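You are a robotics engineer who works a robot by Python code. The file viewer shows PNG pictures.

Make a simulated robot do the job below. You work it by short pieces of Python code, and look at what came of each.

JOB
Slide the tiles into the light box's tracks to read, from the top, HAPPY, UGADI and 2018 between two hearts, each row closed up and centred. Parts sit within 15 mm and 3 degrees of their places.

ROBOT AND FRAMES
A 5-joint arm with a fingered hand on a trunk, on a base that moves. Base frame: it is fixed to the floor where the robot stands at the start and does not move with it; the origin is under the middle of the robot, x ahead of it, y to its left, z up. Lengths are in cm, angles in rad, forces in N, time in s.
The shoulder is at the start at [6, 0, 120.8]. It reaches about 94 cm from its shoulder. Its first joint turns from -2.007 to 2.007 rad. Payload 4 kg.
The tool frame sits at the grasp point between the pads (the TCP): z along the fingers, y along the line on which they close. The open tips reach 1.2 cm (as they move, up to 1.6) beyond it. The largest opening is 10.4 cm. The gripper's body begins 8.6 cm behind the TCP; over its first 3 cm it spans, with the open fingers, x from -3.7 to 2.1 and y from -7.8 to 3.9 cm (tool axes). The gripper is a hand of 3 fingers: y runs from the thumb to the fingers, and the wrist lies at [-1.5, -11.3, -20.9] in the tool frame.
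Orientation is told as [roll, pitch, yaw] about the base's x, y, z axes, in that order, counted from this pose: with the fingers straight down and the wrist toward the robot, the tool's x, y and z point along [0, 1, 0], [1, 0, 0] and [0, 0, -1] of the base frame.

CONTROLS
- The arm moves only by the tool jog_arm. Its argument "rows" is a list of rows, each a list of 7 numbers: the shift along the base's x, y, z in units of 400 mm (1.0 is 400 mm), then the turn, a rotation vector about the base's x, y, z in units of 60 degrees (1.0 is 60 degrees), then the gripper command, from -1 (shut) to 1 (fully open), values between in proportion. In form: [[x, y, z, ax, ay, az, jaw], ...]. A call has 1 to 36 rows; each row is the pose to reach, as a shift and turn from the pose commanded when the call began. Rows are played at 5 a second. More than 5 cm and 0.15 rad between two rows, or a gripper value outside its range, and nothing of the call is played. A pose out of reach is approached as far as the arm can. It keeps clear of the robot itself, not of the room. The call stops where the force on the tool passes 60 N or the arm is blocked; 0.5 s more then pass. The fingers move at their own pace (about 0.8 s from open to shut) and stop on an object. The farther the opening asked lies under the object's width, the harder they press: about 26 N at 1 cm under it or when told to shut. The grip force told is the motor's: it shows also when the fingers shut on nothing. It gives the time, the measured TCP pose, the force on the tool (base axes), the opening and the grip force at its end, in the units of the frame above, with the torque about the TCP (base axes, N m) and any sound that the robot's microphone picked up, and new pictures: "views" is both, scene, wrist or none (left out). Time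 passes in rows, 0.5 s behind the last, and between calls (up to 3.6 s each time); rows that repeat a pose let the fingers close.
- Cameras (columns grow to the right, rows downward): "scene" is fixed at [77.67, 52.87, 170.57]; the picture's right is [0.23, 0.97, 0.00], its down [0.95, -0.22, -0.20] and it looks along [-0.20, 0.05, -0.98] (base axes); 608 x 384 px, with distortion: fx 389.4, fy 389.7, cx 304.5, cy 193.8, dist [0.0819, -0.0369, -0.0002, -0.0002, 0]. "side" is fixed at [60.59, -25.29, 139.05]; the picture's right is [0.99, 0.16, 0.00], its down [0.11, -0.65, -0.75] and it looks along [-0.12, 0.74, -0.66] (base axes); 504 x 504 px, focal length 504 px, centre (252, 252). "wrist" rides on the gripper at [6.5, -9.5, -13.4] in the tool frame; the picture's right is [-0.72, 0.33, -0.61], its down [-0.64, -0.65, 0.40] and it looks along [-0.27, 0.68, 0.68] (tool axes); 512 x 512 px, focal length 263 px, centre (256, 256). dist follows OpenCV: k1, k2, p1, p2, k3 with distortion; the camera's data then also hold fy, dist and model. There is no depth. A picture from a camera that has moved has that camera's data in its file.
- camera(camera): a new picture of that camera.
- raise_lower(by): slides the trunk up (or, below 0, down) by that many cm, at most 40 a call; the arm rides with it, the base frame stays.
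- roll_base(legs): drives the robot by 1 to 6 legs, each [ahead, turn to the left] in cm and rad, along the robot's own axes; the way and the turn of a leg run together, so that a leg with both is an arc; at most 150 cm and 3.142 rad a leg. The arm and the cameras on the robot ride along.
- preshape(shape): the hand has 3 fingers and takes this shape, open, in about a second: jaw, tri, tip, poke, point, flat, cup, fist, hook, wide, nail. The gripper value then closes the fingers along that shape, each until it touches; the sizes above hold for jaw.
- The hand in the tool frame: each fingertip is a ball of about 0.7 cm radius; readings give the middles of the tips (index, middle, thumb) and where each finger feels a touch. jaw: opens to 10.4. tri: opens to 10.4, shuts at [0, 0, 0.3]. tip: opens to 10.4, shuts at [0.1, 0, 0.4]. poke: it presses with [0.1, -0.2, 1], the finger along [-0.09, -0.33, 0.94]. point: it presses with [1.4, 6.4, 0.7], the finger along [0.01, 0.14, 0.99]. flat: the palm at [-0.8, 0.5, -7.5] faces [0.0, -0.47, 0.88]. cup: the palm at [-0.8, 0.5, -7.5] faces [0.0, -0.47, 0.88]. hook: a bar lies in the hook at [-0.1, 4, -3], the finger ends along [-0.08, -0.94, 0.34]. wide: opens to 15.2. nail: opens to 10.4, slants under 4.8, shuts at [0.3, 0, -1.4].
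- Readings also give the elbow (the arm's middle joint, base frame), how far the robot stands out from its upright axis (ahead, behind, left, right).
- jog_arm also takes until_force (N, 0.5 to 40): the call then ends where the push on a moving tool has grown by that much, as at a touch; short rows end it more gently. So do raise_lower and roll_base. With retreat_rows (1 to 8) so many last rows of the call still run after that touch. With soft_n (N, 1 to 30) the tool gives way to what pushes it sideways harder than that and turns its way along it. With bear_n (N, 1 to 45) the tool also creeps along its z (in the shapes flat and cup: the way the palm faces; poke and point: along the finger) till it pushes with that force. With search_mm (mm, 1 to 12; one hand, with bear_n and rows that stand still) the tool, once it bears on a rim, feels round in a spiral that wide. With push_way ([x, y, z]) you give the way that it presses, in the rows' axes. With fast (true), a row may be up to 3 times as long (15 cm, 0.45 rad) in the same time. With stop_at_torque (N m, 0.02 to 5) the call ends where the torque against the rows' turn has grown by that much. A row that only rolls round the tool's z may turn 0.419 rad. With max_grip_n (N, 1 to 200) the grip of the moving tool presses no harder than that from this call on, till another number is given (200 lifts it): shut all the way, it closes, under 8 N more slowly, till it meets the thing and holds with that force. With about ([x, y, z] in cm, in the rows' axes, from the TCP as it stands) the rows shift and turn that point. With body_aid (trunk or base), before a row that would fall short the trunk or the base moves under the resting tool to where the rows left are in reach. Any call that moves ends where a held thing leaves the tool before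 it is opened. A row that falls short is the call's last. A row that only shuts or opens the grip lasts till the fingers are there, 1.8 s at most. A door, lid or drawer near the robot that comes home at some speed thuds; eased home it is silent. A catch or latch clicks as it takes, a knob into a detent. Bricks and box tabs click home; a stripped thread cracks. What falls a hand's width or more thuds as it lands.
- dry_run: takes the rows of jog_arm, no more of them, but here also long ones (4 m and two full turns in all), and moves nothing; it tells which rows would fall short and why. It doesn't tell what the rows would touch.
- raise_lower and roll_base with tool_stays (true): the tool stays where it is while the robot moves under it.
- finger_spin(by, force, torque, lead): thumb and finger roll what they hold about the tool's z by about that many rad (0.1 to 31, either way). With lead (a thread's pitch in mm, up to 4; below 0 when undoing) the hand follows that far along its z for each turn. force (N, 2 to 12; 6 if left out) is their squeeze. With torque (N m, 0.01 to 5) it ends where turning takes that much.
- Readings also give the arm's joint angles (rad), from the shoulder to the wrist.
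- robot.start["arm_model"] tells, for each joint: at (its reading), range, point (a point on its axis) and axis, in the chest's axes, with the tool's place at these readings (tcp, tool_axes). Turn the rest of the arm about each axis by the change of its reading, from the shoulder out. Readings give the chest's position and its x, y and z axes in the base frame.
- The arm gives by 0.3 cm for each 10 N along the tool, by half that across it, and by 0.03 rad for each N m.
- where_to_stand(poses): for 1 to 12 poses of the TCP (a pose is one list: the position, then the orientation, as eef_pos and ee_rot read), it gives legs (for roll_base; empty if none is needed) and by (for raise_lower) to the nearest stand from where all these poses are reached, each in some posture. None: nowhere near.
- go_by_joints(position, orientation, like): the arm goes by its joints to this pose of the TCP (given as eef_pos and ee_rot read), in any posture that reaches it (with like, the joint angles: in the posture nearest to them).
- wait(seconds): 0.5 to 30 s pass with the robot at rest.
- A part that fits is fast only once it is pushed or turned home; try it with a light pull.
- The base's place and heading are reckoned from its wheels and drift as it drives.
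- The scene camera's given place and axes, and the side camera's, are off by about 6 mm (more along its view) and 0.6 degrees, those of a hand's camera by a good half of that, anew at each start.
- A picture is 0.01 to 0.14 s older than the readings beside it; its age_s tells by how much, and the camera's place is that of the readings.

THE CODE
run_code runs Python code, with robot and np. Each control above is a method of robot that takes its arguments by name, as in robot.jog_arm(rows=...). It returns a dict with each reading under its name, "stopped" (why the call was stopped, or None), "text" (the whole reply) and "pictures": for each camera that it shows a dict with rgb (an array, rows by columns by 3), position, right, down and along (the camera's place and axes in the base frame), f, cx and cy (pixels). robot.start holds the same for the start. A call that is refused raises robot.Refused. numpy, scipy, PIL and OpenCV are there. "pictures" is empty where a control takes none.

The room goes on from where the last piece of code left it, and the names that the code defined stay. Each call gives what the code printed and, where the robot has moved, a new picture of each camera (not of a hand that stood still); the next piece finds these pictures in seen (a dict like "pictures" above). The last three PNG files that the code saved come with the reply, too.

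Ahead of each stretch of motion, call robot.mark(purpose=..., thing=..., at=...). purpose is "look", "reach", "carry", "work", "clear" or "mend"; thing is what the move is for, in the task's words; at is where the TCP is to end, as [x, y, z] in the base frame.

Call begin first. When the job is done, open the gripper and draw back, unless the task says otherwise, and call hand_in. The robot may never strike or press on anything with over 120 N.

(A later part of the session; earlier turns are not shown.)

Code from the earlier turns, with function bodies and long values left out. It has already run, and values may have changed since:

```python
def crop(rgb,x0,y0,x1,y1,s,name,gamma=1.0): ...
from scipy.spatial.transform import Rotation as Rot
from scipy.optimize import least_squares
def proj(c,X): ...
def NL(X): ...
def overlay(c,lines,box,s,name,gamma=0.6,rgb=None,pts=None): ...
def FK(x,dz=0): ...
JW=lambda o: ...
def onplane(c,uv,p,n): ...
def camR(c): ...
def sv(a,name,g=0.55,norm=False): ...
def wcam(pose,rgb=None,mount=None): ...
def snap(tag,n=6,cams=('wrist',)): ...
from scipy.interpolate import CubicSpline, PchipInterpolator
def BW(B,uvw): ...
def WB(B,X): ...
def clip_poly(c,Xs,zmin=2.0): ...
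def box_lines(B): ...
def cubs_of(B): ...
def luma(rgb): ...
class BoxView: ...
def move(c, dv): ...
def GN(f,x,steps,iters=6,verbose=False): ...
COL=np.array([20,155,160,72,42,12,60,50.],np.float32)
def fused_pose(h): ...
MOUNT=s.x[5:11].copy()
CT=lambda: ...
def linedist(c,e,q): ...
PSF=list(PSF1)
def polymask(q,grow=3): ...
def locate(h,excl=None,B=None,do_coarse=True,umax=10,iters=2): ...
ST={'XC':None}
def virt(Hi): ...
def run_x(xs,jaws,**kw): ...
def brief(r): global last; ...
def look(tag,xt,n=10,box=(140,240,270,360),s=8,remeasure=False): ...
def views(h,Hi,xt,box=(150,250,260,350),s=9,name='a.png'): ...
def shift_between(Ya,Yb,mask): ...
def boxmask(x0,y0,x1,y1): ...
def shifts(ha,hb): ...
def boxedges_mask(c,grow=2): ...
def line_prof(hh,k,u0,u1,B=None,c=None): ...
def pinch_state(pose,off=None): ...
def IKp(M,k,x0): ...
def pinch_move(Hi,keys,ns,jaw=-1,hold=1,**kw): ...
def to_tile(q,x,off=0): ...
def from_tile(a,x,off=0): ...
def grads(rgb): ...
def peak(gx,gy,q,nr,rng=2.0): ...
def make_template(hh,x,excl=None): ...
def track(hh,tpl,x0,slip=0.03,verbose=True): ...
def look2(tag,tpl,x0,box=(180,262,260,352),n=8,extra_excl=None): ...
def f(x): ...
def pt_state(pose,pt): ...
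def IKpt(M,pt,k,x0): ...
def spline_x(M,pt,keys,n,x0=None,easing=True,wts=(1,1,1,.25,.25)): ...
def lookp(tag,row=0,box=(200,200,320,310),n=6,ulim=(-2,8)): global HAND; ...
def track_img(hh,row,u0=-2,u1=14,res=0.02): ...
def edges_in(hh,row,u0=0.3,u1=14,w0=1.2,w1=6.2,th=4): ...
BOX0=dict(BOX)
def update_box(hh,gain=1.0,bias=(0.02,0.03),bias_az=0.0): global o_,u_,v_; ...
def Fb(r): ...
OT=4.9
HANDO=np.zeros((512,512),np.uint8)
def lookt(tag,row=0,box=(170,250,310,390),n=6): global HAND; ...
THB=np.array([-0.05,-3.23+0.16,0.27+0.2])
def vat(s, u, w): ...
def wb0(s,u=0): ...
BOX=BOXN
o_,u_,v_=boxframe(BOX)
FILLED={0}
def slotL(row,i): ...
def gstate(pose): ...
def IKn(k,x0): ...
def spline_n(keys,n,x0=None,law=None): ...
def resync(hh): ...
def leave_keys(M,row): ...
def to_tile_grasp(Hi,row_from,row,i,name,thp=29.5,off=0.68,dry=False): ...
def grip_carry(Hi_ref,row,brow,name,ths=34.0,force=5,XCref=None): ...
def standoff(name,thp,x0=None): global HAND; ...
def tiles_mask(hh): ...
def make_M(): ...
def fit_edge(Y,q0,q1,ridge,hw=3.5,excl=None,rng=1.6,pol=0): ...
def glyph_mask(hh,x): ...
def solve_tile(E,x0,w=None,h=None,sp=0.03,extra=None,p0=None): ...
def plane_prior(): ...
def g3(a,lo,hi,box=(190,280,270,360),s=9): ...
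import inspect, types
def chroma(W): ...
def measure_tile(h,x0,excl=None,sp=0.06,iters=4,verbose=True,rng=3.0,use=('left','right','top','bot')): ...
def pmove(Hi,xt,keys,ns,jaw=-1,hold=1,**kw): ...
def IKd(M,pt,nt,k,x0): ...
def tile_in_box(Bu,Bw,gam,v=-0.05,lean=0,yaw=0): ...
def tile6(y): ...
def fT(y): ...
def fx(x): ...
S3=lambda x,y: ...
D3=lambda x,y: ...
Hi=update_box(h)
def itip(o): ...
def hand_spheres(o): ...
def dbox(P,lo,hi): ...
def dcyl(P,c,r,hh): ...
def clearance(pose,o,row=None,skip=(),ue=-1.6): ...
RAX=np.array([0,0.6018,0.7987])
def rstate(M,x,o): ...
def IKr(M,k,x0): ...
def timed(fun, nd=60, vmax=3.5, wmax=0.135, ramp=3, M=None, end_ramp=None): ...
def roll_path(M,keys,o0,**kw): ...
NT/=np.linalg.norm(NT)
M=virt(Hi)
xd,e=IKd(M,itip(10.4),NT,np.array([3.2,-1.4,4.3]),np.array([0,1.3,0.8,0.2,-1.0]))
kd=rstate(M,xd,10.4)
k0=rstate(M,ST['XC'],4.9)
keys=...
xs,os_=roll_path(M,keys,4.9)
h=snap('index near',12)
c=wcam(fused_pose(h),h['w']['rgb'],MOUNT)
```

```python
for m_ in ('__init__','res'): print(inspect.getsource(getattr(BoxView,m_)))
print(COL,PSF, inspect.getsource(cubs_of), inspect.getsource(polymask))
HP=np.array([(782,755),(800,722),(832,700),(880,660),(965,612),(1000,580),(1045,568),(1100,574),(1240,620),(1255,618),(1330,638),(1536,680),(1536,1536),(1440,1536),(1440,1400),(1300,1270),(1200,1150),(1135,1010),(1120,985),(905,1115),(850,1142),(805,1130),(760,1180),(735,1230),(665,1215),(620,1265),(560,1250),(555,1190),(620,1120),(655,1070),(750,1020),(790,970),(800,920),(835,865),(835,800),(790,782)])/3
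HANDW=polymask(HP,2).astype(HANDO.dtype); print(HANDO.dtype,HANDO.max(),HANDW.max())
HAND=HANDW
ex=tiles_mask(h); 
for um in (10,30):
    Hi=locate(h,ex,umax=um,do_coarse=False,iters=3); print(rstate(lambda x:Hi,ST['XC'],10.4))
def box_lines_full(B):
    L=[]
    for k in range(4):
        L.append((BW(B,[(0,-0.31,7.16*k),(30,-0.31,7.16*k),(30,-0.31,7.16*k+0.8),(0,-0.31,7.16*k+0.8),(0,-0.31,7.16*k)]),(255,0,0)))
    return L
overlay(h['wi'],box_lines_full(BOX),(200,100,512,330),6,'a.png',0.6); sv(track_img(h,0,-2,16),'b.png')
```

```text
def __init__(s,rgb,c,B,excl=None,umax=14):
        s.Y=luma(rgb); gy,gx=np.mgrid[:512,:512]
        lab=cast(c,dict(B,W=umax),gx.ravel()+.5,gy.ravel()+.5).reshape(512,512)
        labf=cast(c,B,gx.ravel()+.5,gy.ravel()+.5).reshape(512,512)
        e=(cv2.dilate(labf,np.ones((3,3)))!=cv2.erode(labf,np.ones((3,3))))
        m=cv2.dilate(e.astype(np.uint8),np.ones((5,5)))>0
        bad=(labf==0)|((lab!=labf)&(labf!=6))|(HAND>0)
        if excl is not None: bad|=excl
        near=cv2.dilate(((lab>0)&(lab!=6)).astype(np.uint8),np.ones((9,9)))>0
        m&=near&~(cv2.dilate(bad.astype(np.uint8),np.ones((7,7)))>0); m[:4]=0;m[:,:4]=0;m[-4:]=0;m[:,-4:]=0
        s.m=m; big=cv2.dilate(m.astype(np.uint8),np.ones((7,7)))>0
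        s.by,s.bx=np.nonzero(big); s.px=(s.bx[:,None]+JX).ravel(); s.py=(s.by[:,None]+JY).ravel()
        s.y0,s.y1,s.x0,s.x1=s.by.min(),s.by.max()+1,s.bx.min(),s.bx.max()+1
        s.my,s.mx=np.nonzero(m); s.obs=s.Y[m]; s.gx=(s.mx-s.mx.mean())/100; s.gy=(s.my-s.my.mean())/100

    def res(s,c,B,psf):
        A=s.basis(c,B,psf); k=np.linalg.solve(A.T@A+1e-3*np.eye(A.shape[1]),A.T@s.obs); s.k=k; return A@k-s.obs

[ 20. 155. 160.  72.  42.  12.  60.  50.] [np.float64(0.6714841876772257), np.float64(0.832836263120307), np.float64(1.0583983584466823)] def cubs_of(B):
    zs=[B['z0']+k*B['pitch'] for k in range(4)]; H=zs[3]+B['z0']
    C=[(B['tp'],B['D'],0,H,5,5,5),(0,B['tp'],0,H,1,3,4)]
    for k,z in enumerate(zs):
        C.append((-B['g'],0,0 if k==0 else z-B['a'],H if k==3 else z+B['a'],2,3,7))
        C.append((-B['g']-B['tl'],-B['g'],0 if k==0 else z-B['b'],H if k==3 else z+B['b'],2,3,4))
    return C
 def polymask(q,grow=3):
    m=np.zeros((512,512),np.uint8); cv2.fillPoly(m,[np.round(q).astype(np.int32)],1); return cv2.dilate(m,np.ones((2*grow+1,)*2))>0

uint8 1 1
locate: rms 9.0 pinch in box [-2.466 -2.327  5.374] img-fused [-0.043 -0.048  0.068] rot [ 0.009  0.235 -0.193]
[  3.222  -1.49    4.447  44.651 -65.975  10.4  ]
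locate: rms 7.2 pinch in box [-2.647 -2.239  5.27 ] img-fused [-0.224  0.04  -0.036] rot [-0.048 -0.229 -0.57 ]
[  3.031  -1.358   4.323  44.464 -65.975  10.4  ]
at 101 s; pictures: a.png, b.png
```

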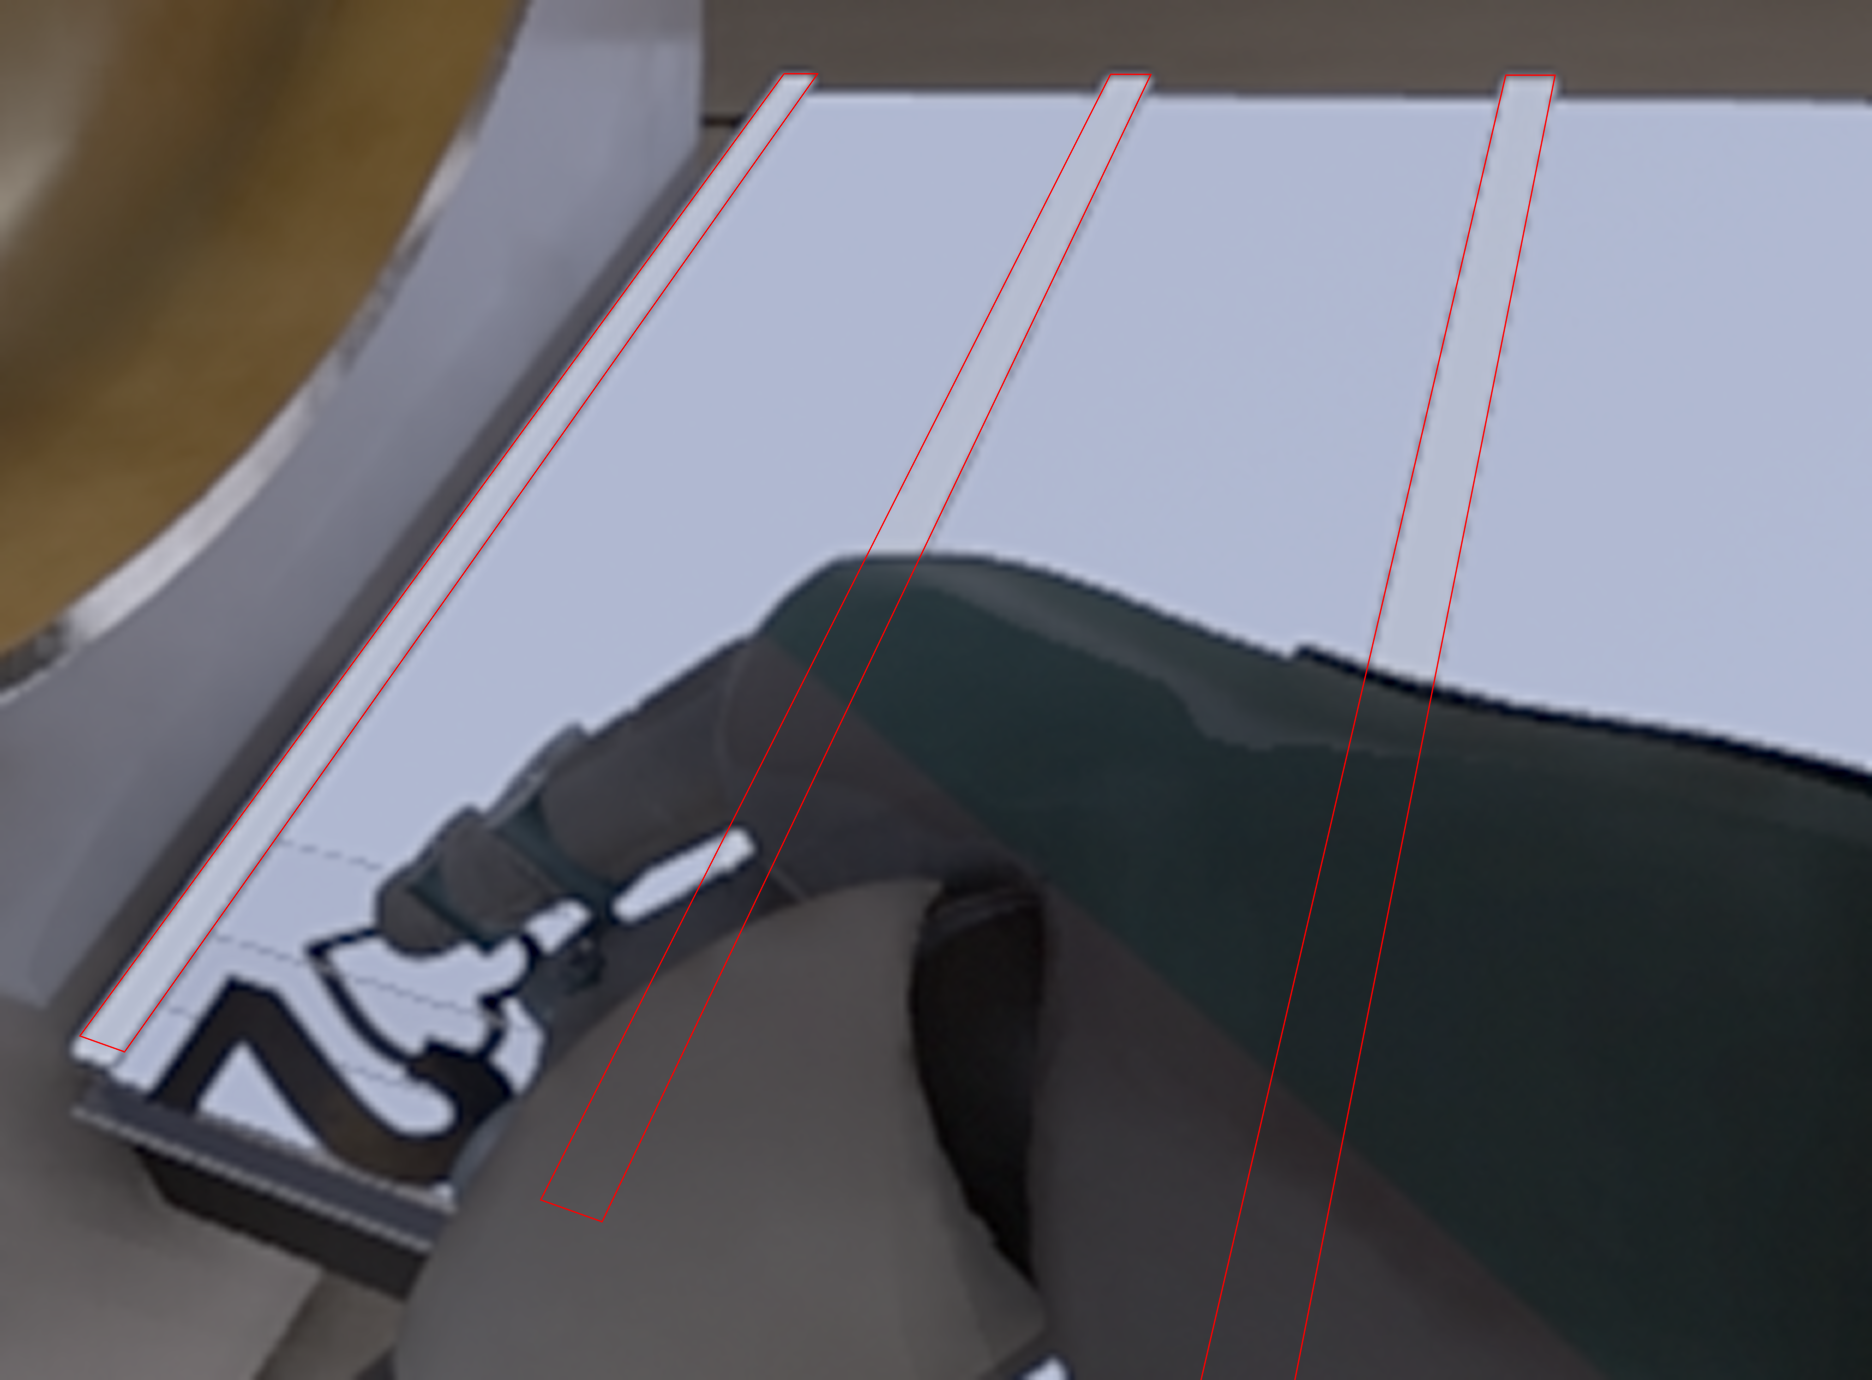

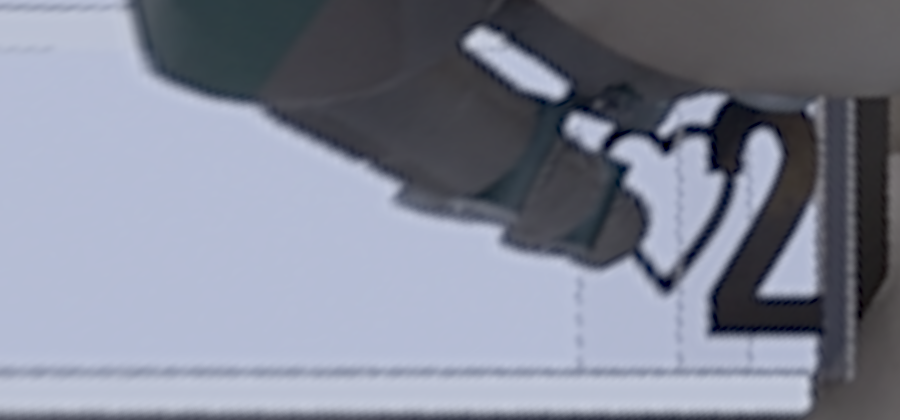

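```python
def seg_fit(c,A,B_,ridge=False,hw=3.0,excl=None,nseg=1,rng=1.6):
    # edge points of a 3-D segment in the picture
    out=[]; q=proj(c,np.array([A+(B_-A)*t for t in np.linspace(0,1,nseg+1)]))
    for a,b in zip(q[:-1],q[1:]):
        if min(a.min(),b.min())<6 or max(a.max(),b.max())>505: continue
        o=fit_edge(luma(c['rgb']),a,b,ridge,hw,excl,rng)
        if o is not None and o[1]<0.25: out.append(o)
    return out
c=h['wi']; exh=HANDW>0
E_left=[seg_fit(c,BW(BOX,(30,0,w0)),BW(BOX,(30,0,w1)),excl=exh) for w0,w1 in ((2,6.5),(9,13.8),(16,20))]
E_right=[seg_fit(c,BW(BOX,(-0.25,0,w0)),BW(BOX,(-0.25,0,w1)),excl=exh,hw=2.2) for w0,w1 in ((14.0,15.0),)]
def onpanel(c,q,v=0): return WB(BOX,onplane(c,np.array(q,float),BW(BOX,(0,v,0)),v_))
for e in E_left+E_right:
    for o in e: print([onpanel(c,q).round(3) for q in o[0]],o[1])
crop(c['rgb'],205,255,285,320,16,'a.png',0.6)
for W_ in (30,30.3,30.6,30.9):
    B_=dict(BOX,W=W_); hh=dict(h); Hh=locate(hh,ex,B=B_,umax=W_,do_coarse=False,iters=3); print(W_,rstate(lambda x:Hh,ST['XC'],10.4), onpanel(hh['wi'],(212.0,275.4),-0.31))
```

```text
[array([29.685,  0.   ,  3.097]), array([29.706,  0.   ,  5.636])] 0.03599813877786569
[array([29.603,  0.   , 10.111]), array([29.603,  0.   , 12.889])] 0.036610500238902444
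locate: rms 7.2 pinch in box [-2.647 -2.239  5.27 ] img-fused [-0.224  0.04  -0.036] rot [-0.048 -0.229 -0.57 ]
30 [  3.031  -1.358   4.323  44.464 -65.975  10.4  ] [-0.284 -0.31   0.06 ]
locate: rms 7.2 pinch in box [-2.644 -2.239  5.268] img-fused [-0.221  0.04  -0.038] rot [-0.042 -0.233 -0.573]
30.3 [  3.034  -1.358   4.321  44.457 -65.975  10.4  ] [-0.281 -0.31   0.059]
locate: rms 7.3 pinch in box [-2.649 -2.234  5.267] img-fused [-0.226  0.044 -0.039] rot [-0.043 -0.225 -0.56 ]
30.6 [  3.029  -1.355   4.321  44.462 -65.975  10.4  ] [-0.287 -0.31   0.06 ]
locate: rms 7.6 pinch in box [-2.655 -2.238  5.271] img-fused [-0.232  0.041 -0.034] rot [-0.059 -0.224 -0.572]
30.9 [  3.022  -1.357   4.324  44.476 -65.975  10.4  ] [-0.293 -0.31   0.061]
at 101 s; pictures: a.png
```

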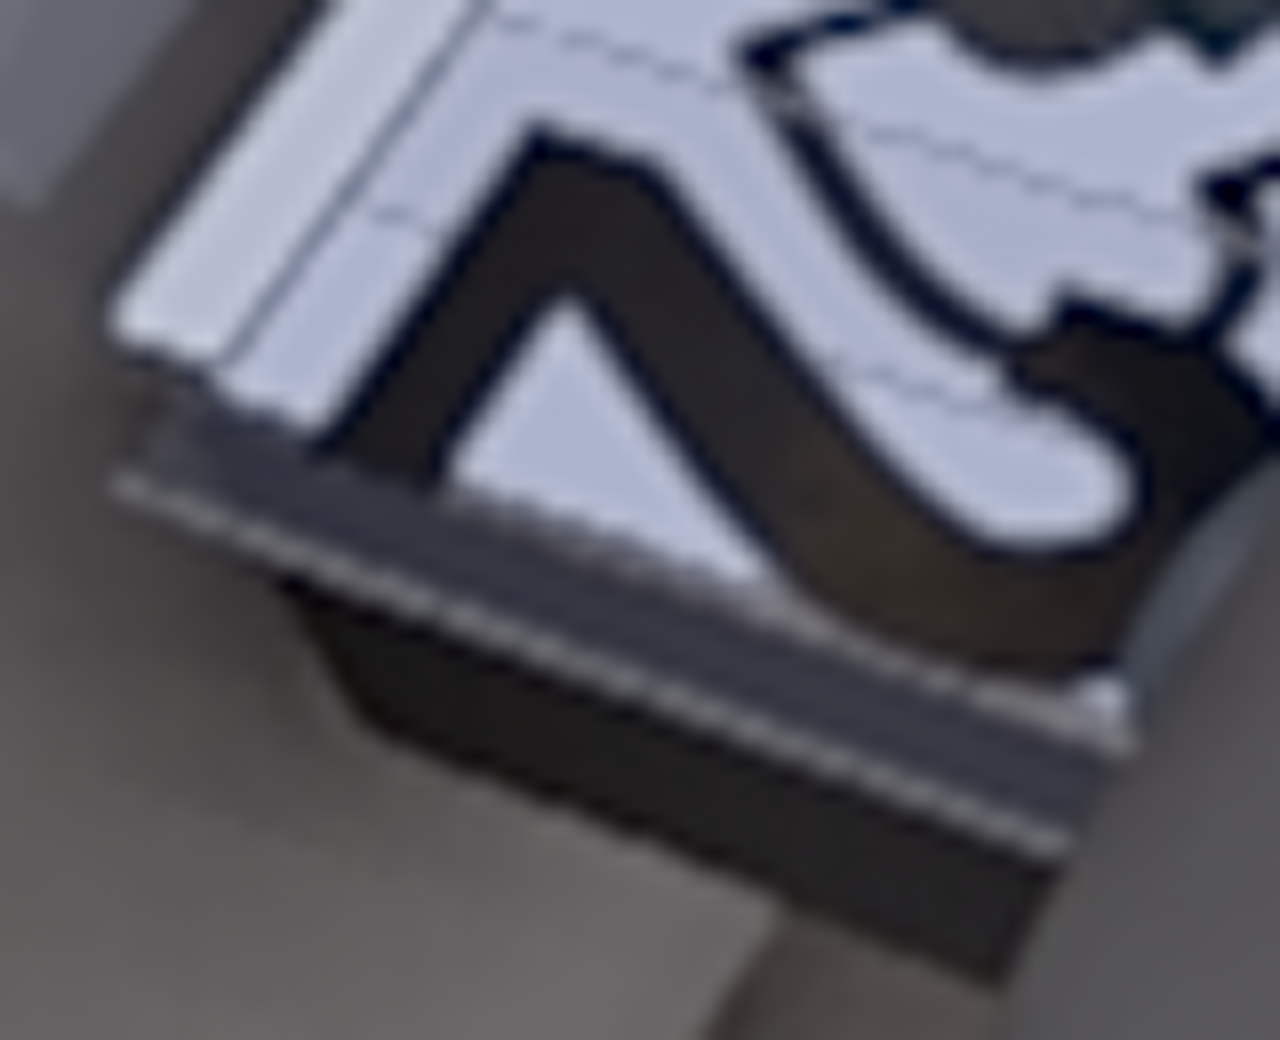

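```python
def locate_w(h,excl=None,iters=3,verbose=True,hand=None):
    global HAND
    HAND=HANDW if hand is None else hand; B=BOX; c=wcam(fused_pose(h),h['w']['rgb'],MOUNT); dv=np.zeros(6); exh=HAND>0
    for rep_ in range(iters):
        c1=move(c,dv); bv=BoxView(c['rgb'],c1,B,excl,30); EE=[]
        for uu,sg in ((30,1),(0,-1)):
            for k in range(3):
                A=BW(B,(uu,0,7.16*k+1.3)); Bq=BW(B,(uu,0,7.16*k+6.7))
                if min((A-c1['position'])@c1['along'],(Bq-c1['position'])@c1['along'])<3: continue
                try: EE+=[((A,Bq),o) for o in seg_fit(c1,A,Bq,excl=exh,hw=2.6,rng=2.5 if rep_==0 else 1.0) if abs(o[2][0])>25]
                except Exception as e_: pass
        def f(x):
            c2=move(c,x); r=bv.res(c2,B,PSF); r=r/(1+(r/12)**2)**.25
            e=np.array([linedist(c2,L,q)/0.12 for L,o in EE for q in o[0]]); e=e/(1+(e/4)**2)**.25
            return np.r_[r/14,e,x/[.3,.3,.3,.003,.003,.003]]
        dv,r,J=GN(f,dv,[.015]*3+[.0008]*3,4)
    c2=move(c,dv); ct=CT(); R=camR(c2)@camR(ct).T; p=c2['position']-R@ct['position']; h['img']=(p,R); h['wi']=c2; pf,Rf=fused_pose(h); it=itip(10.4)
    if verbose: print('locate_w: tip',WB(B,p+R@it),'img-fused',WB(B,p+R@it)-WB(B,pf+Rf@it),'rot',np.degrees(dv[3:]),'ends',[(round(WB(B,L[0])[0]),np.round([linedist(c2,L,q) for q in o[0]],1).tolist()) for L,o in EE])
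    return p,R
def row_mask(h,rows,u1=30):
    c=wcam(fused_pose(h),None,MOUNT); ex=np.zeros((512,512),bool)
    for rr in rows:
        z=rr*7.16; q=clip_poly(c,BW(BOX,[(0.3,0,z+1.35),(u1,0,z+1.35),(u1,0,z+6.65),(0.3,0,z+6.65)]))
        if len(q)>2: ex|=polymask(proj(c,q),0)
    return ex
Hi=locate_w(h,row_mask(h,[0]))
def virt_at(Hi,pt):
    pm,Rm=FK(ST['XC']); dR=Hi[1]@Rm.T; gi=Hi[0]+Hi[1]@pt; gm=pm+Rm@pt
    def M(x):
        p,R=FK(x); R2=dR@R; return p+R@pt-gm+gi-R2@pt, R2
    return M
IT=itip(10.4)
def idx_move(Hi,keys,ns,hold=1,nt=None,dry=False,**kw):
    M=virt_at(Hi,IT); x=ST['XC']; p,R=M(x); k0=WB(BOX,p+R@IT); n0=R.T@v_; xs=[]; N=sum(ns); j=0; nt=n0 if nt is None else np.array(nt)/np.linalg.norm(nt)
    for k1,n in zip(keys,ns):
        k1=np.array([a if a is not None else b for a,b in zip(k1,k0)],float)
        for u in np.arange(1,n+1)/n:
            j+=1; nn1=n0+(nt-n0)*j/N; x,e=IKd(M,IT,nn1/np.linalg.norm(nn1),k0+(k1-k0)*u,x); assert e<0.01,(k1,u,e); xs.append(x)
        k0=k1
    print('end',x,clearance(M(x),10.4,skip=[('panel','itip')])[:3])
    if dry: return xs
    return run_x(xs+xs[-1:]*hold,1.0,**kw)
def lookw(tag,row,rows=None,n=8,u1=16,thr=4):
    hh=snap(tag,n); Hi=locate_w(hh,row_mask(hh,sorted(FILLED|{row})))
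    sv(track_img(hh,row,-2,u1),'b.png'); print('edges',[(float(a),b) for a,b in edges_in(hh,row,0.3,u1,0.65,1.0+0.25,thr)],'F',Fb(last)); return hh,Hi
r=idx_move(Hi,[(3.3,-0.84,4.35)],[3],hold=2)
h,Hi=lookw('idx touch',0)
```

```text
locate_w: tip [ 3.14  -1.401  4.356] img-fused [-0.126  0.057 -0.014] rot [-0.006 -0.183 -0.483] ends [(30, [0.0, -0.0]), (30, [0.3, 0.4])]
end [-0.092  1.381  0.604  0.366 -1.154] [(1.25, 'panel', 'iDIP'), (1.44, 'lips', 'iDIP'), (3.23, 'ganesha', 'body')]
t 102.2 stop None F [-0.3, 0.1, 0.1] T [-0.03, 0.04, 0.03] open 10.35 0.0 tips [[0.03, 5.82, 0.3], [-0.9, -0.32, -4.75], [0.02, -5.87, 0.21]] {'mean force': [-0.28, 0.09, 0.6], 'touch': [[-0.49, 6.48, 0.65], None, None]}
locate_w: tip [ 3.42  -0.853  4.195] img-fused [-0.015  0.057 -0.017] rot [ 0.146 -0.067 -0.437] ends [(30, [0.0, 0.1]), (30, [0.3, 0.4])]
edges [(2.01, 16.3), (2.53, 23.4), (4.53, 15.0)] F [ 0.205 -0.211  0.6  ]
at 102 s; pictures: scene, wrist, side, b.png
```

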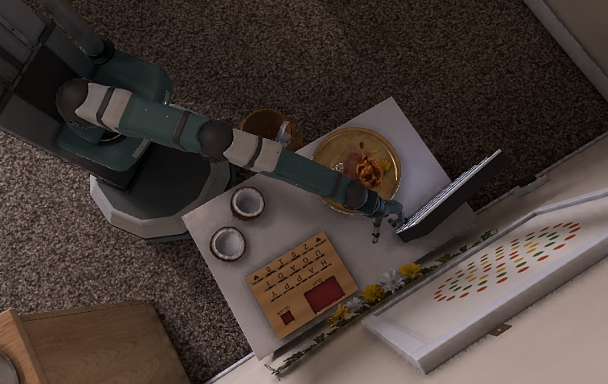

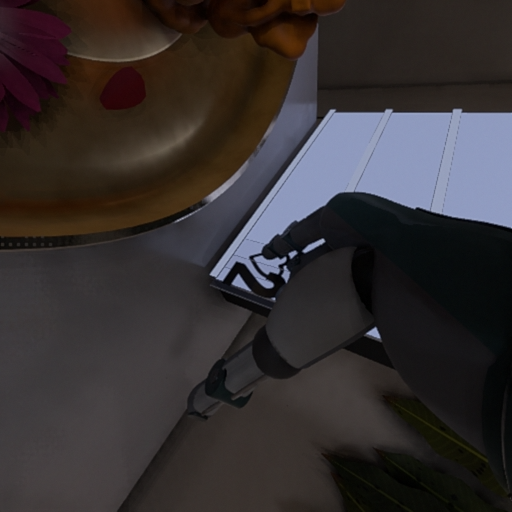

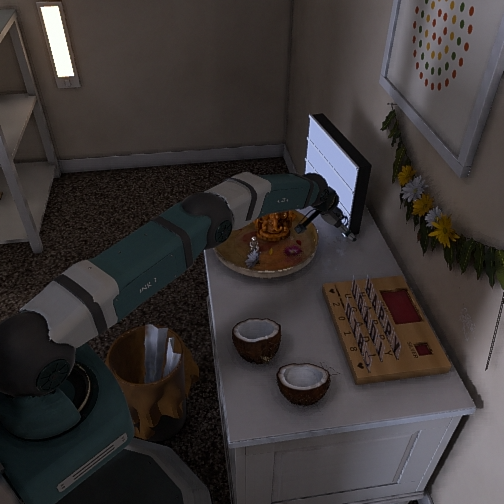

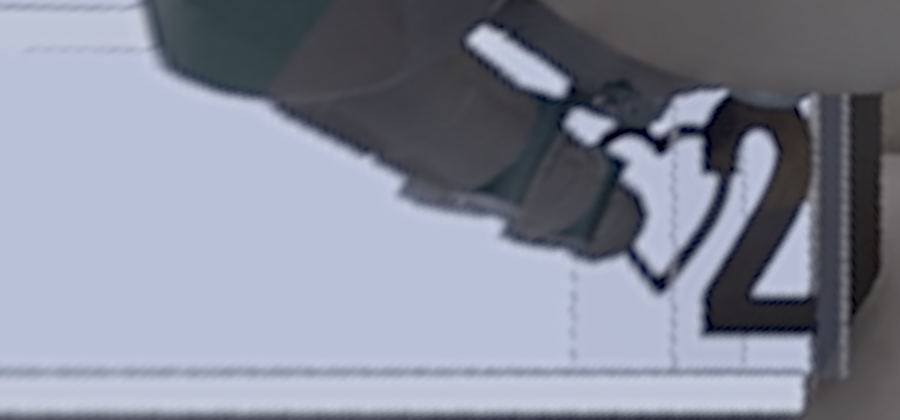

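```python
M=virt_at(Hi,IT)
for nt in [(-0.72,-0.08,0.69),(-0.65,-0.05,0.76),(-0.6,-0.05,0.8),(-0.55,0,0.835),(-0.5,-0.08,0.86)]:
    nt=np.array(nt); nt/=np.linalg.norm(nt); print(nt,'nail',round(0.52*abs(nt[0])+0.66*nt[1]+0.35*nt[2],2))
    x=ST['XC']
    for u in (1,3.4,6.5,8,9.5):
        x,e=IKd(M,IT,nt,np.array([u,-0.8,4.6]),x); p,R=M(x)
        print('  ',u,x.round(2),round(e,2),'thumb',WB(BOX,p+R@np.array([0,-5.86,.25])).round(1),'cam',WB(BOX,p+R@np.array([6.5,-9.5,-13.4])).round(1),clearance((p,R),10.4,skip=[('panel','itip')])[:3])
```

```text
[-0.72 -0.08  0.69] nail 0.56
   1 [-0.07  1.54  0.21  0.73 -1.49] 0.32 thumb [-9.6 -0.2  9.7] cam [-11.4 -14.2  16.2] [(1.32, 'panel', 'iDIP'), (1.37, 'lips', 'iDIP'), (3.86, 'table', 'itip')]
   3.4 [-0.1   1.55  0.21  0.66 -1.44] 0.69 thumb [-7.5 -0.6  9.1] cam [ -9.4 -14.9  15.1] [(1.48, 'panel', 'iDIP'), (1.52, 'lips', 'iDIP'), (3.01, 'ganesha', 'body')]
   6.5 [-0.12  1.57  0.21  0.55 -1.37] 1.18 thumb [-4.8 -1.2  8.2] cam [ -6.9 -15.7  13.4] [(1.71, 'panel', 'iDIP'), (1.75, 'lips', 'iDIP'), (1.83, 'ganesha', 'body')]
   8 [-0.14  1.58  0.21  0.5  -1.33] 1.44 thumb [-3.6 -1.5  7.7] cam [ -5.7 -16.1  12.5] [(1.42, 'ganesha', 'body'), (1.83, 'panel', 'iDIP'), (1.86, 'lips', 'iDIP')]
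   9.5 [-0.15  1.6   0.21  0.44 -1.29] 1.7 thumb [-2.3 -1.8  7.1] cam [ -4.5 -16.6  11.5] [(1.12, 'ganesha', 'body'), (1.83, 'lips', 'ttip'), (1.96, 'panel', 'iDIP')]
[-0.649 -0.05   0.759] nail 0.57
   1 [-0.07  1.35  0.61  0.44 -1.53] 0.0 thumb [-9.6 -0.2  9.5] cam [-11.9 -14.6  14.9] [(1.32, 'panel', 'iDIP'), (1.43, 'lips', 'iDIP'), (3.71, 'ganesha', 'body')]
   3.4 [-0.1   1.46  0.41  0.52 -1.5 ] 0.0 thumb [-7.3 -0.2  9.3] cam [ -9.8 -14.6  14.6] [(1.32, 'panel', 'iDIP'), (1.43, 'lips', 'iDIP'), (2.83, 'ganesha', 'body')]
   6.5 [-0.13  1.58  0.21  0.53 -1.43] 0.39 thumb [-4.6 -0.7  8.5] cam [ -7.2 -15.3  13.2] [(1.49, 'panel', 'iDIP'), (1.6, 'lips', 'iDIP'), (1.78, 'ganesha', 'body')]
   8 [-0.14  1.59  0.21  0.47 -1.39] 0.64 thumb [-3.4 -1.   7.9] cam [ -5.9 -15.7  12.2] [(1.38, 'ganesha', 'body'), (1.61, 'panel', 'iDIP'), (1.71, 'lips', 'iDIP')]
   9.5 [-0.15  1.6   0.21  0.41 -1.35] 0.91 thumb [-2.1 -1.3  7.3] cam [ -4.7 -16.1  11.2] [(1.09, 'ganesha', 'body'), (1.41, 'lips', 'ttip'), (1.51, 'panel', 'ttip')]
[-0.599 -0.05   0.799] nail 0.56
   1 [-0.07  1.31  0.73  0.31 -1.57] 0.0 thumb [-9.6 -0.2  9.5] cam [-12.3 -14.8  14.1] [(1.39, 'panel', 'iDIP'), (1.54, 'lips', 'iDIP'), (3.37, 'ganesha', 'body')]
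   3.4 [-0.1   1.38  0.6   0.36 -1.53] 0.0 thumb [-7.3 -0.2  9.2] cam [-10.2 -14.8  13.7] [(1.39, 'panel', 'iDIP'), (1.54, 'lips', 'iDIP'), (2.4, 'ganesha', 'body')]
   6.5 [-0.13  1.58  0.21  0.52 -1.49] 0.03 thumb [-4.4 -0.2  8.8] cam [ -7.4 -14.9  13.1] [(1.41, 'panel', 'iDIP'), (1.56, 'lips', 'iDIP'), (1.68, 'ganesha', 'body')]
   8 [-0.14  1.59  0.21  0.46 -1.45] 0.29 thumb [-3.2 -0.5  8.2] cam [ -6.2 -15.3  12.1] [(1.29, 'ganesha', 'body'), (1.52, 'panel', 'iDIP'), (1.67, 'lips', 'iDIP')]
   9.5 [-0.15  1.61  0.21  0.39 -1.4 ] 0.56 thumb [-1.9 -0.9  7.6] cam [ -4.9 -15.8  11. ] [(1.03, 'ganesha', 'body'), (1.13, 'lips', 'ttip'), (1.2, 'panel', 'ttip')]
[-0.55   0.     0.835] nail 0.58
   1 [-0.07  1.25  0.9   0.09 -1.53] 0.0 thumb [-10.   -0.8   8.7] cam [-12.6 -15.8  11.9] [(1.49, 'panel', 'iDIP'), (1.69, 'lips', 'iDIP'), (2.98, 'ganesha', 'body')]
   3.4 [-0.1   1.3   0.81  0.11 -1.49] 0.0 thumb [-7.7 -0.8  8.3] cam [-10.5 -15.8  11.5] [(1.49, 'panel', 'iDIP'), (1.69, 'lips', 'iDIP'), (1.9, 'ganesha', 'body')]
   6.5 [-0.13  1.39  0.66  0.16 -1.45] 0.0 thumb [-4.8 -0.8  7.8] cam [ -7.7 -15.8  10.8] [(1.05, 'ganesha', 'body'), (1.49, 'panel', 'iDIP'), (1.7, 'lips', 'iDIP')]
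   8 [-0.14  1.44  0.56  0.19 -1.42] 0.0 thumb [-3.3 -0.8  7.6] cam [ -6.3 -15.8  10.5] [(0.92, 'ganesha', 'body'), (1.49, 'panel', 'iDIP'), (1.7, 'lips', 'iDIP')]
   9.5 [-0.15  1.52  0.41  0.25 -1.4 ] 0.0 thumb [-1.9 -0.8  7.3] cam [ -5.  -15.8  10.2] [(0.59, 'ganesha', 'body2'), (1.07, 'lips', 'ttip'), (1.13, 'panel', 'ttip')]
[-0.501 -0.08   0.862] nail 0.51
   1 [-0.08  1.27  0.83  0.19 -1.68] 0.0 thumb [-9.3  0.2 10. ] cam [-13.1 -14.6  13.3] [(1.49, 'panel', 'iDIP'), (1.7, 'lips', 'iDIP'), (2.96, 'ganesha', 'body')]
   3.4 [-0.1   1.33  0.72  0.23 -1.64] 0.0 thumb [-7.1  0.2  9.7] cam [-10.9 -14.6  12.9] [(1.49, 'panel', 'iDIP'), (1.7, 'lips', 'iDIP'), (1.9, 'ganesha', 'body')]
   6.5 [-0.13  1.43  0.53  0.29 -1.6 ] 0.0 thumb [-4.2  0.2  9.2] cam [ -8.2 -14.6  12.3] [(1.1, 'ganesha', 'body'), (1.49, 'panel', 'iDIP'), (1.71, 'lips', 'iDIP')]
   8 [-0.14  1.53  0.36  0.36 -1.58] 0.0 thumb [-2.8  0.2  9. ] cam [ -6.8 -14.6  12. ] [(0.99, 'ganesha', 'body'), (1.49, 'panel', 'iDIP'), (1.71, 'lips', 'iDIP')]
   9.5 [-0.15  1.61  0.21  0.38 -1.54] 0.21 thumb [-1.6 -0.1  8.5] cam [ -5.5 -14.9  11. ] [(0.69, 'panel', 'ttip'), (0.77, 'lips', 'ttip'), (0.83, 'ganesha', 'body')]
at 102 s; pictures: none, as the robot has not moved
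```

```python
NT=np.array([-0.55,-0.02,0.835]); NT/=np.linalg.norm(NT)
r=idx_move(Hi,[(3.4,-0.86,4.6)],[4],hold=2,nt=NT)
h,Hi=lookw('idx turned',0)
overlay(h['wi'],box_lines_full(BOX),(160,60,512,360),5,'a.png',0.6)
```

```text
end [-0.098  1.313  0.779  0.16  -1.524] [(1.54, 'panel', 'iDIP'), (1.72, 'lips', 'iDIP'), (1.9, 'ganesha', 'body')]
t 103.6 stop None F [-0.5, -0.8, -0.7] T [0.0, -0.01, 0.02] open 10.35 0.1 tips [[0.03, 5.81, 0.24], [-0.9, -0.32, -4.75], [0.02, -5.87, 0.21]] {'mean force': [0.18, 0.03, -0.02], 'touch': [[-0.28, 5.77, 0.78], None, None]}
locate_w: tip [ 3.513 -0.861  4.651] img-fused [ 0.145  0.024 -0.05 ] rot [ 0.041 -0.142 -0.672] ends [(30, [-0.0, 0.1]), (30, [0.1, 0.2]), (0, [-0.1, -0.1]), (0, [0.0, -0.0])]
edges [(2.17, 16.4), (2.69, 24.6), (4.71, 20.2)] F [-0.053  0.175 -0.02 ]
at 104 s; pictures: scene, wrist, side, b.png, a.png
```

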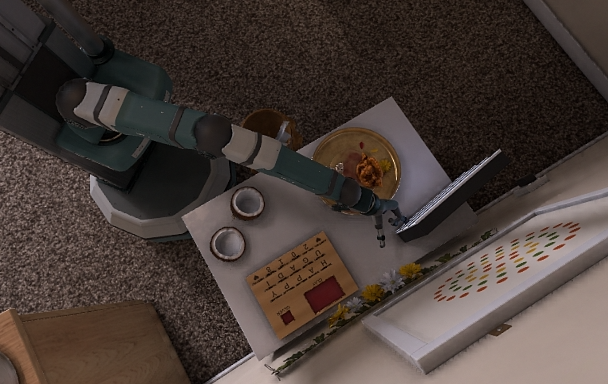

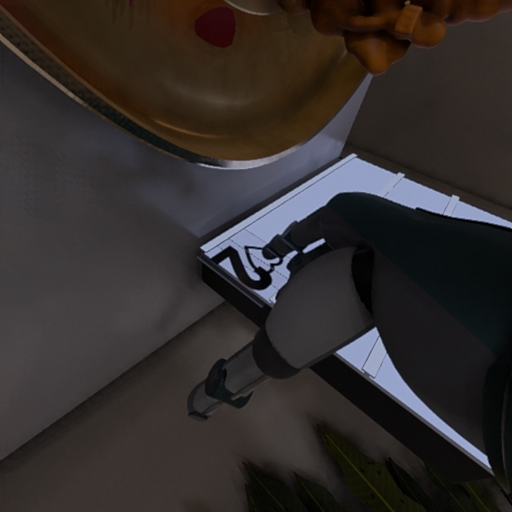

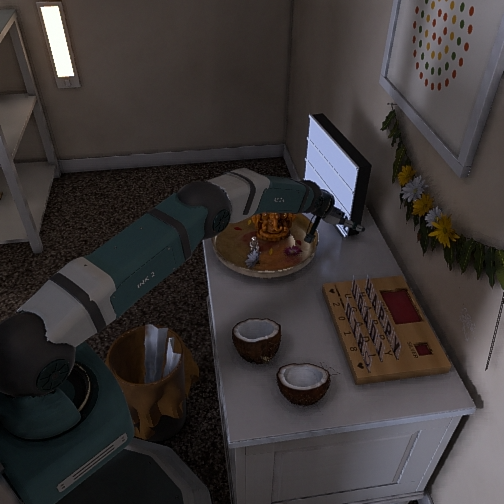

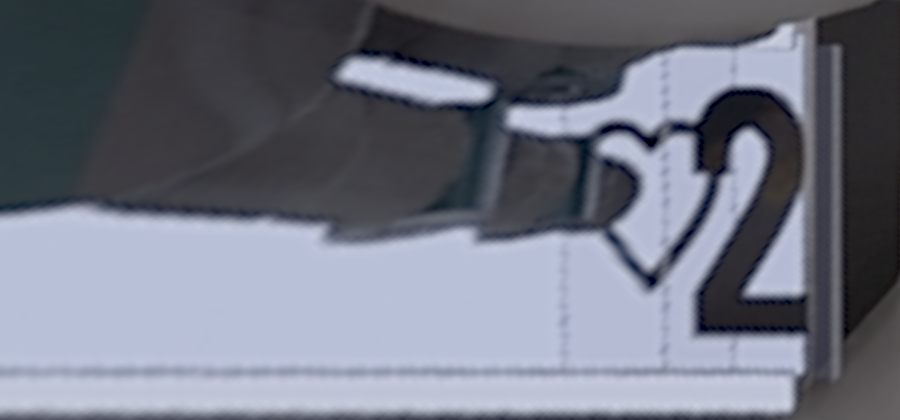

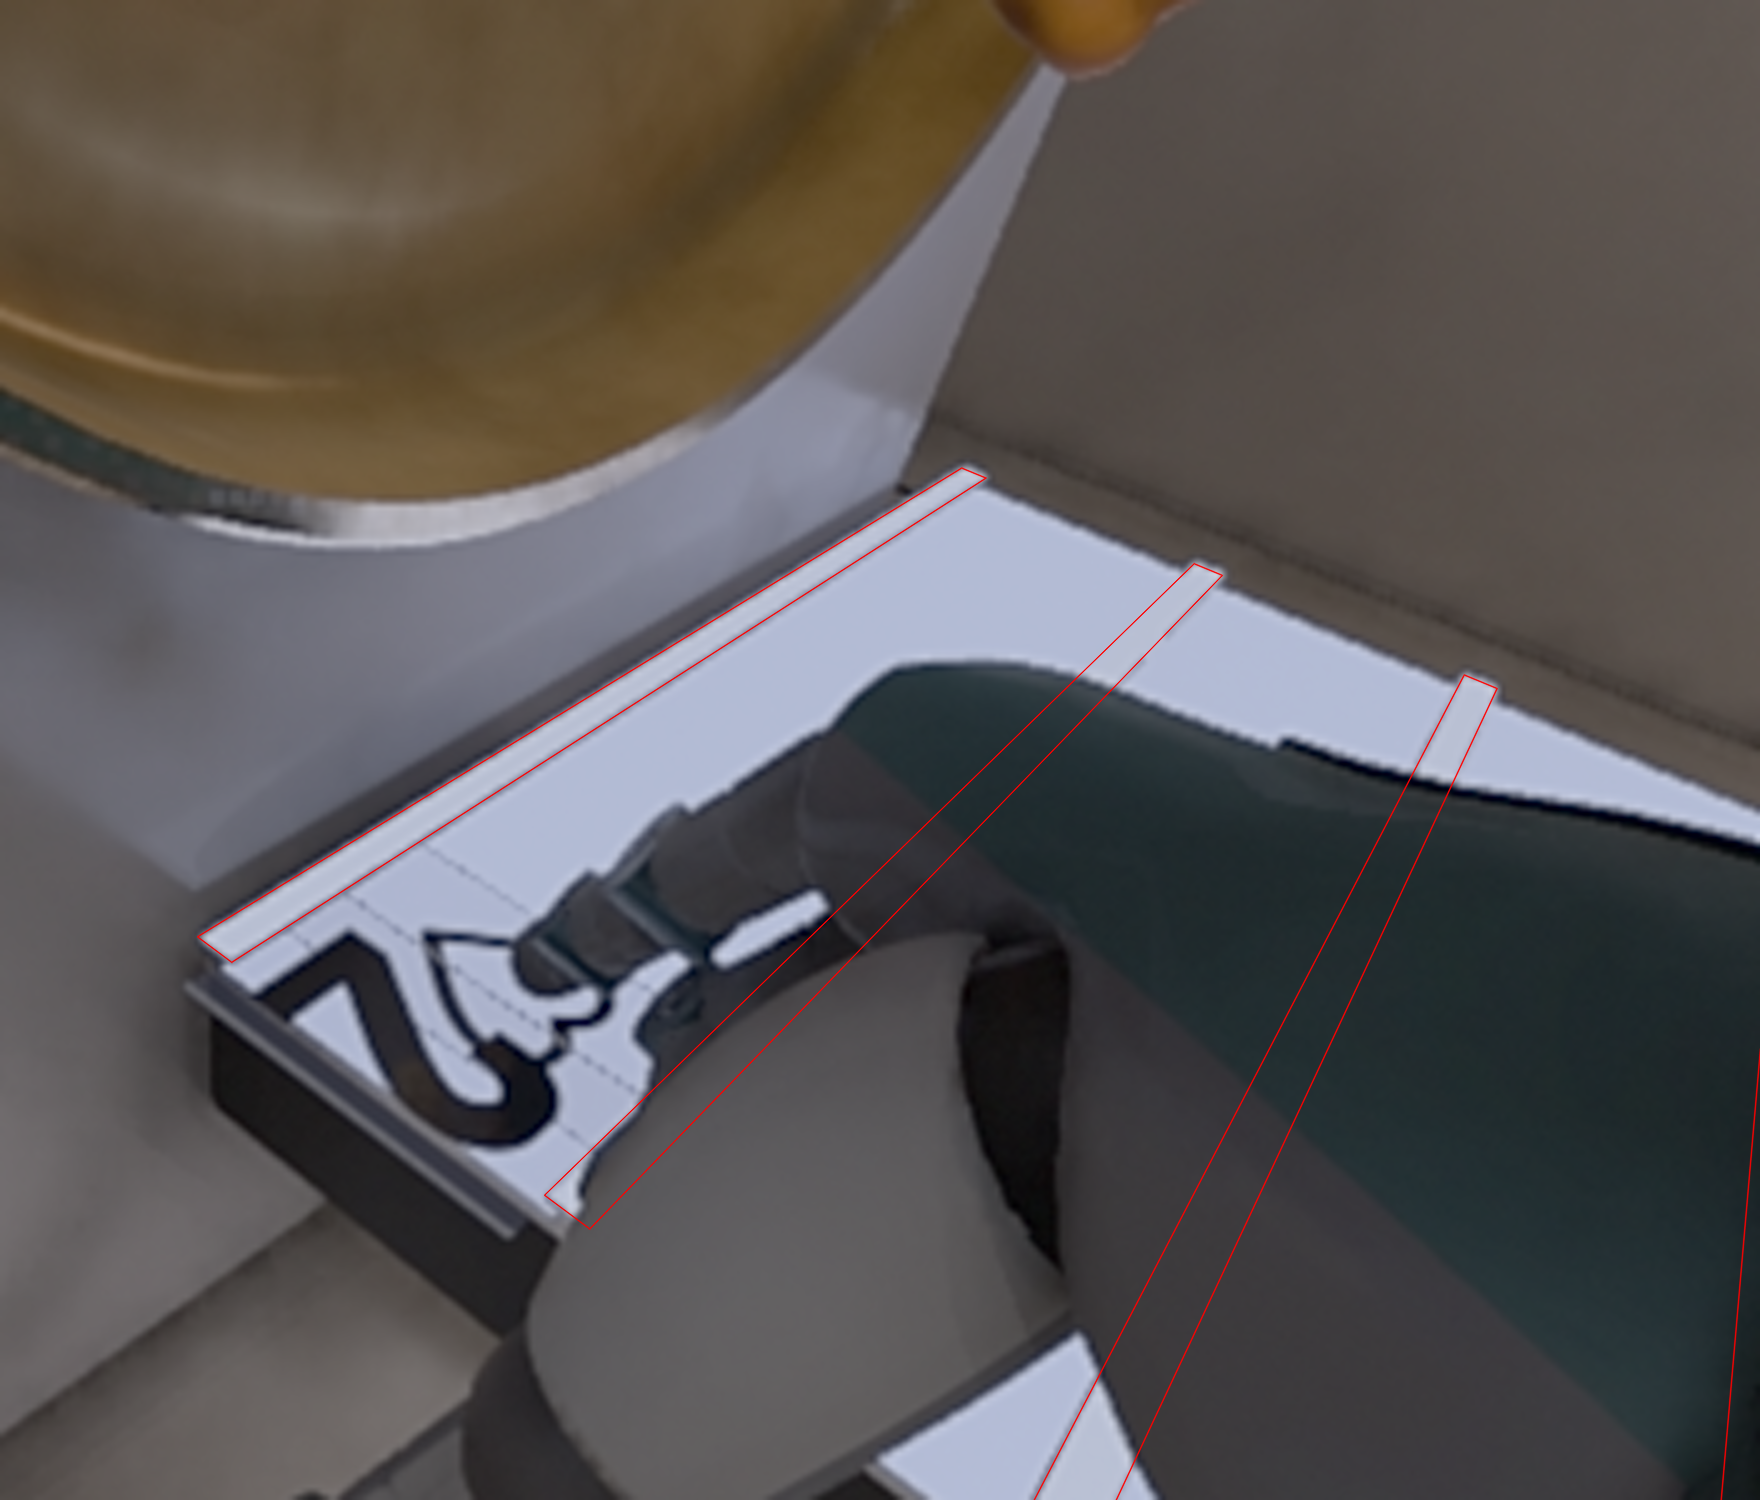

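```python
robot.mark(purpose='work',thing='left heart',at=[float(v) for v in FK(ST['XC'])[0]+3.4*u_])
r=idx_move(Hi,[(3.8,-0.82,4.65),(6.9,-0.82,4.65)],[1,5],hold=2)
h,Hi=lookw('heart dragged',0)
```

```text
end [-0.128  1.415  0.59   0.221 -1.473] [(1.01, 'ganesha', 'body'), (1.51, 'panel', 'iDIP'), (1.68, 'lips', 'iDIP')]
t 105.4 stop None F [-0.5, 0.1, 0.2] T [0.01, 0.02, -0.01] open 10.35 0.0 tips [[0.03, 5.81, 0.24], [-0.9, -0.32, -4.75], [0.02, -5.87, 0.21]] {'mean force': [-0.37, -0.19, -0.21], 'touch': [[-0.32, 5.74, 0.81], None, None]}
locate_w: tip [ 6.832 -0.906  4.649] img-fused [ 0.028 -0.005 -0.009] rot [ 0.154 -0.004 -0.618] ends [(30, [-0.4, -0.3]), (30, [-0.1, 0.0]), (30, [0.2, 0.4]), (0, [2.6, 2.7])]
edges [(2.05, 25.3), (2.59, 23.9), (4.29, 17.0), (7.67, 19.0)] F [-0.005 -0.416 -0.21 ]
at 105 s; pictures: scene, wrist, side, b.png
```

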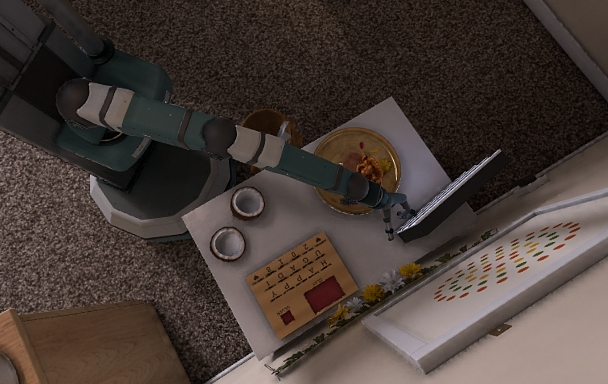

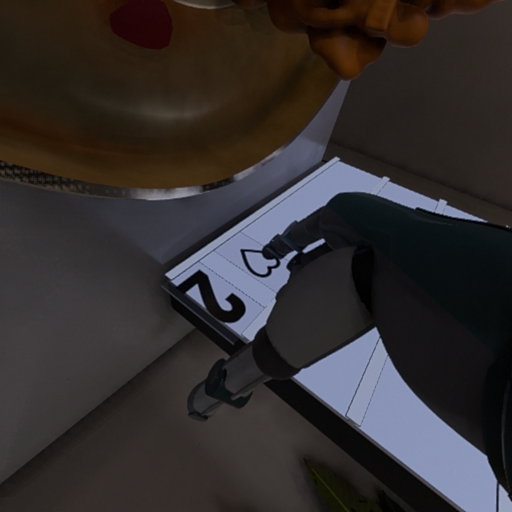

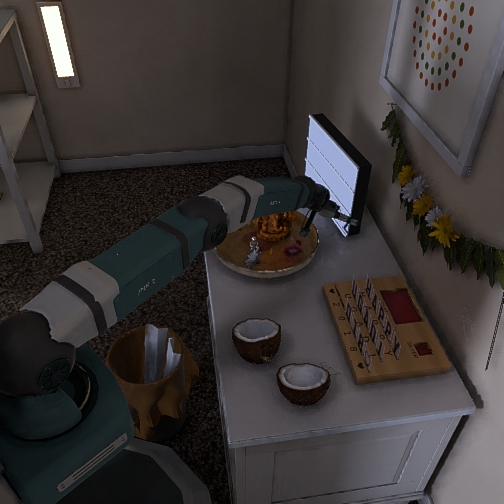

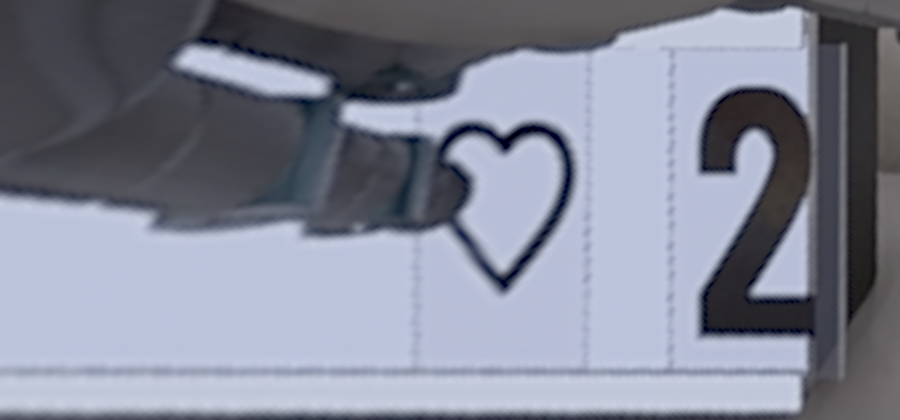

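```python
robot.mark(purpose='work',thing='tile 2',at=[float(v) for v in FK(ST['XC'])[0]-3.3*u_])
r=idx_move(Hi,[(6.6,-1.35,4.6),(1.5,-1.4,4.45),(0.9,-1.15,4.4),(1.0,-0.84,4.35),(2.6,-0.84,4.35),(3.7,-0.84,4.35)],[1,3,1,2,3,4],hold=2)
h,Hi=lookw('2 dragged',0)
```

```text
end [-0.099  1.33   0.753  0.167 -1.521] [(1.52, 'panel', 'iDIP'), (1.78, 'ganesha', 'body'), (1.85, 'lips', 'iDIP')]
t 108.9 stop None F [0.2, -0.3, 0.2] T [-0.03, 0.02, 0.03] open 9.8 0.1 tips [[-0.03, 5.86, 0.22], [-0.9, -0.32, -4.75], [0.02, -5.87, 0.21]] {'mean force': [-0.59, -0.1, 0.25], 'touch': [[-0.35, 5.77, 0.71], None, None]}
locate_w: tip [ 3.809 -0.845  4.291] img-fused [ 0.052 -0.045 -0.079] rot [ 0.171 -0.268 -0.821] ends [(30, [-0.2, -0.3]), (30, [-0.3, -0.3]), (0, [0.1, 0.0]), (0, [-0.1, -0.1]), (0, [-0.1, -0.1])]
edges [(1.47, 22.0), (1.99, 6.0), (4.31, 7.5), (4.89, 30.0), (8.29, 18.6)] F [ 0.173 -0.573  0.25 ]
at 109 s; pictures: scene, wrist, side, b.png
```

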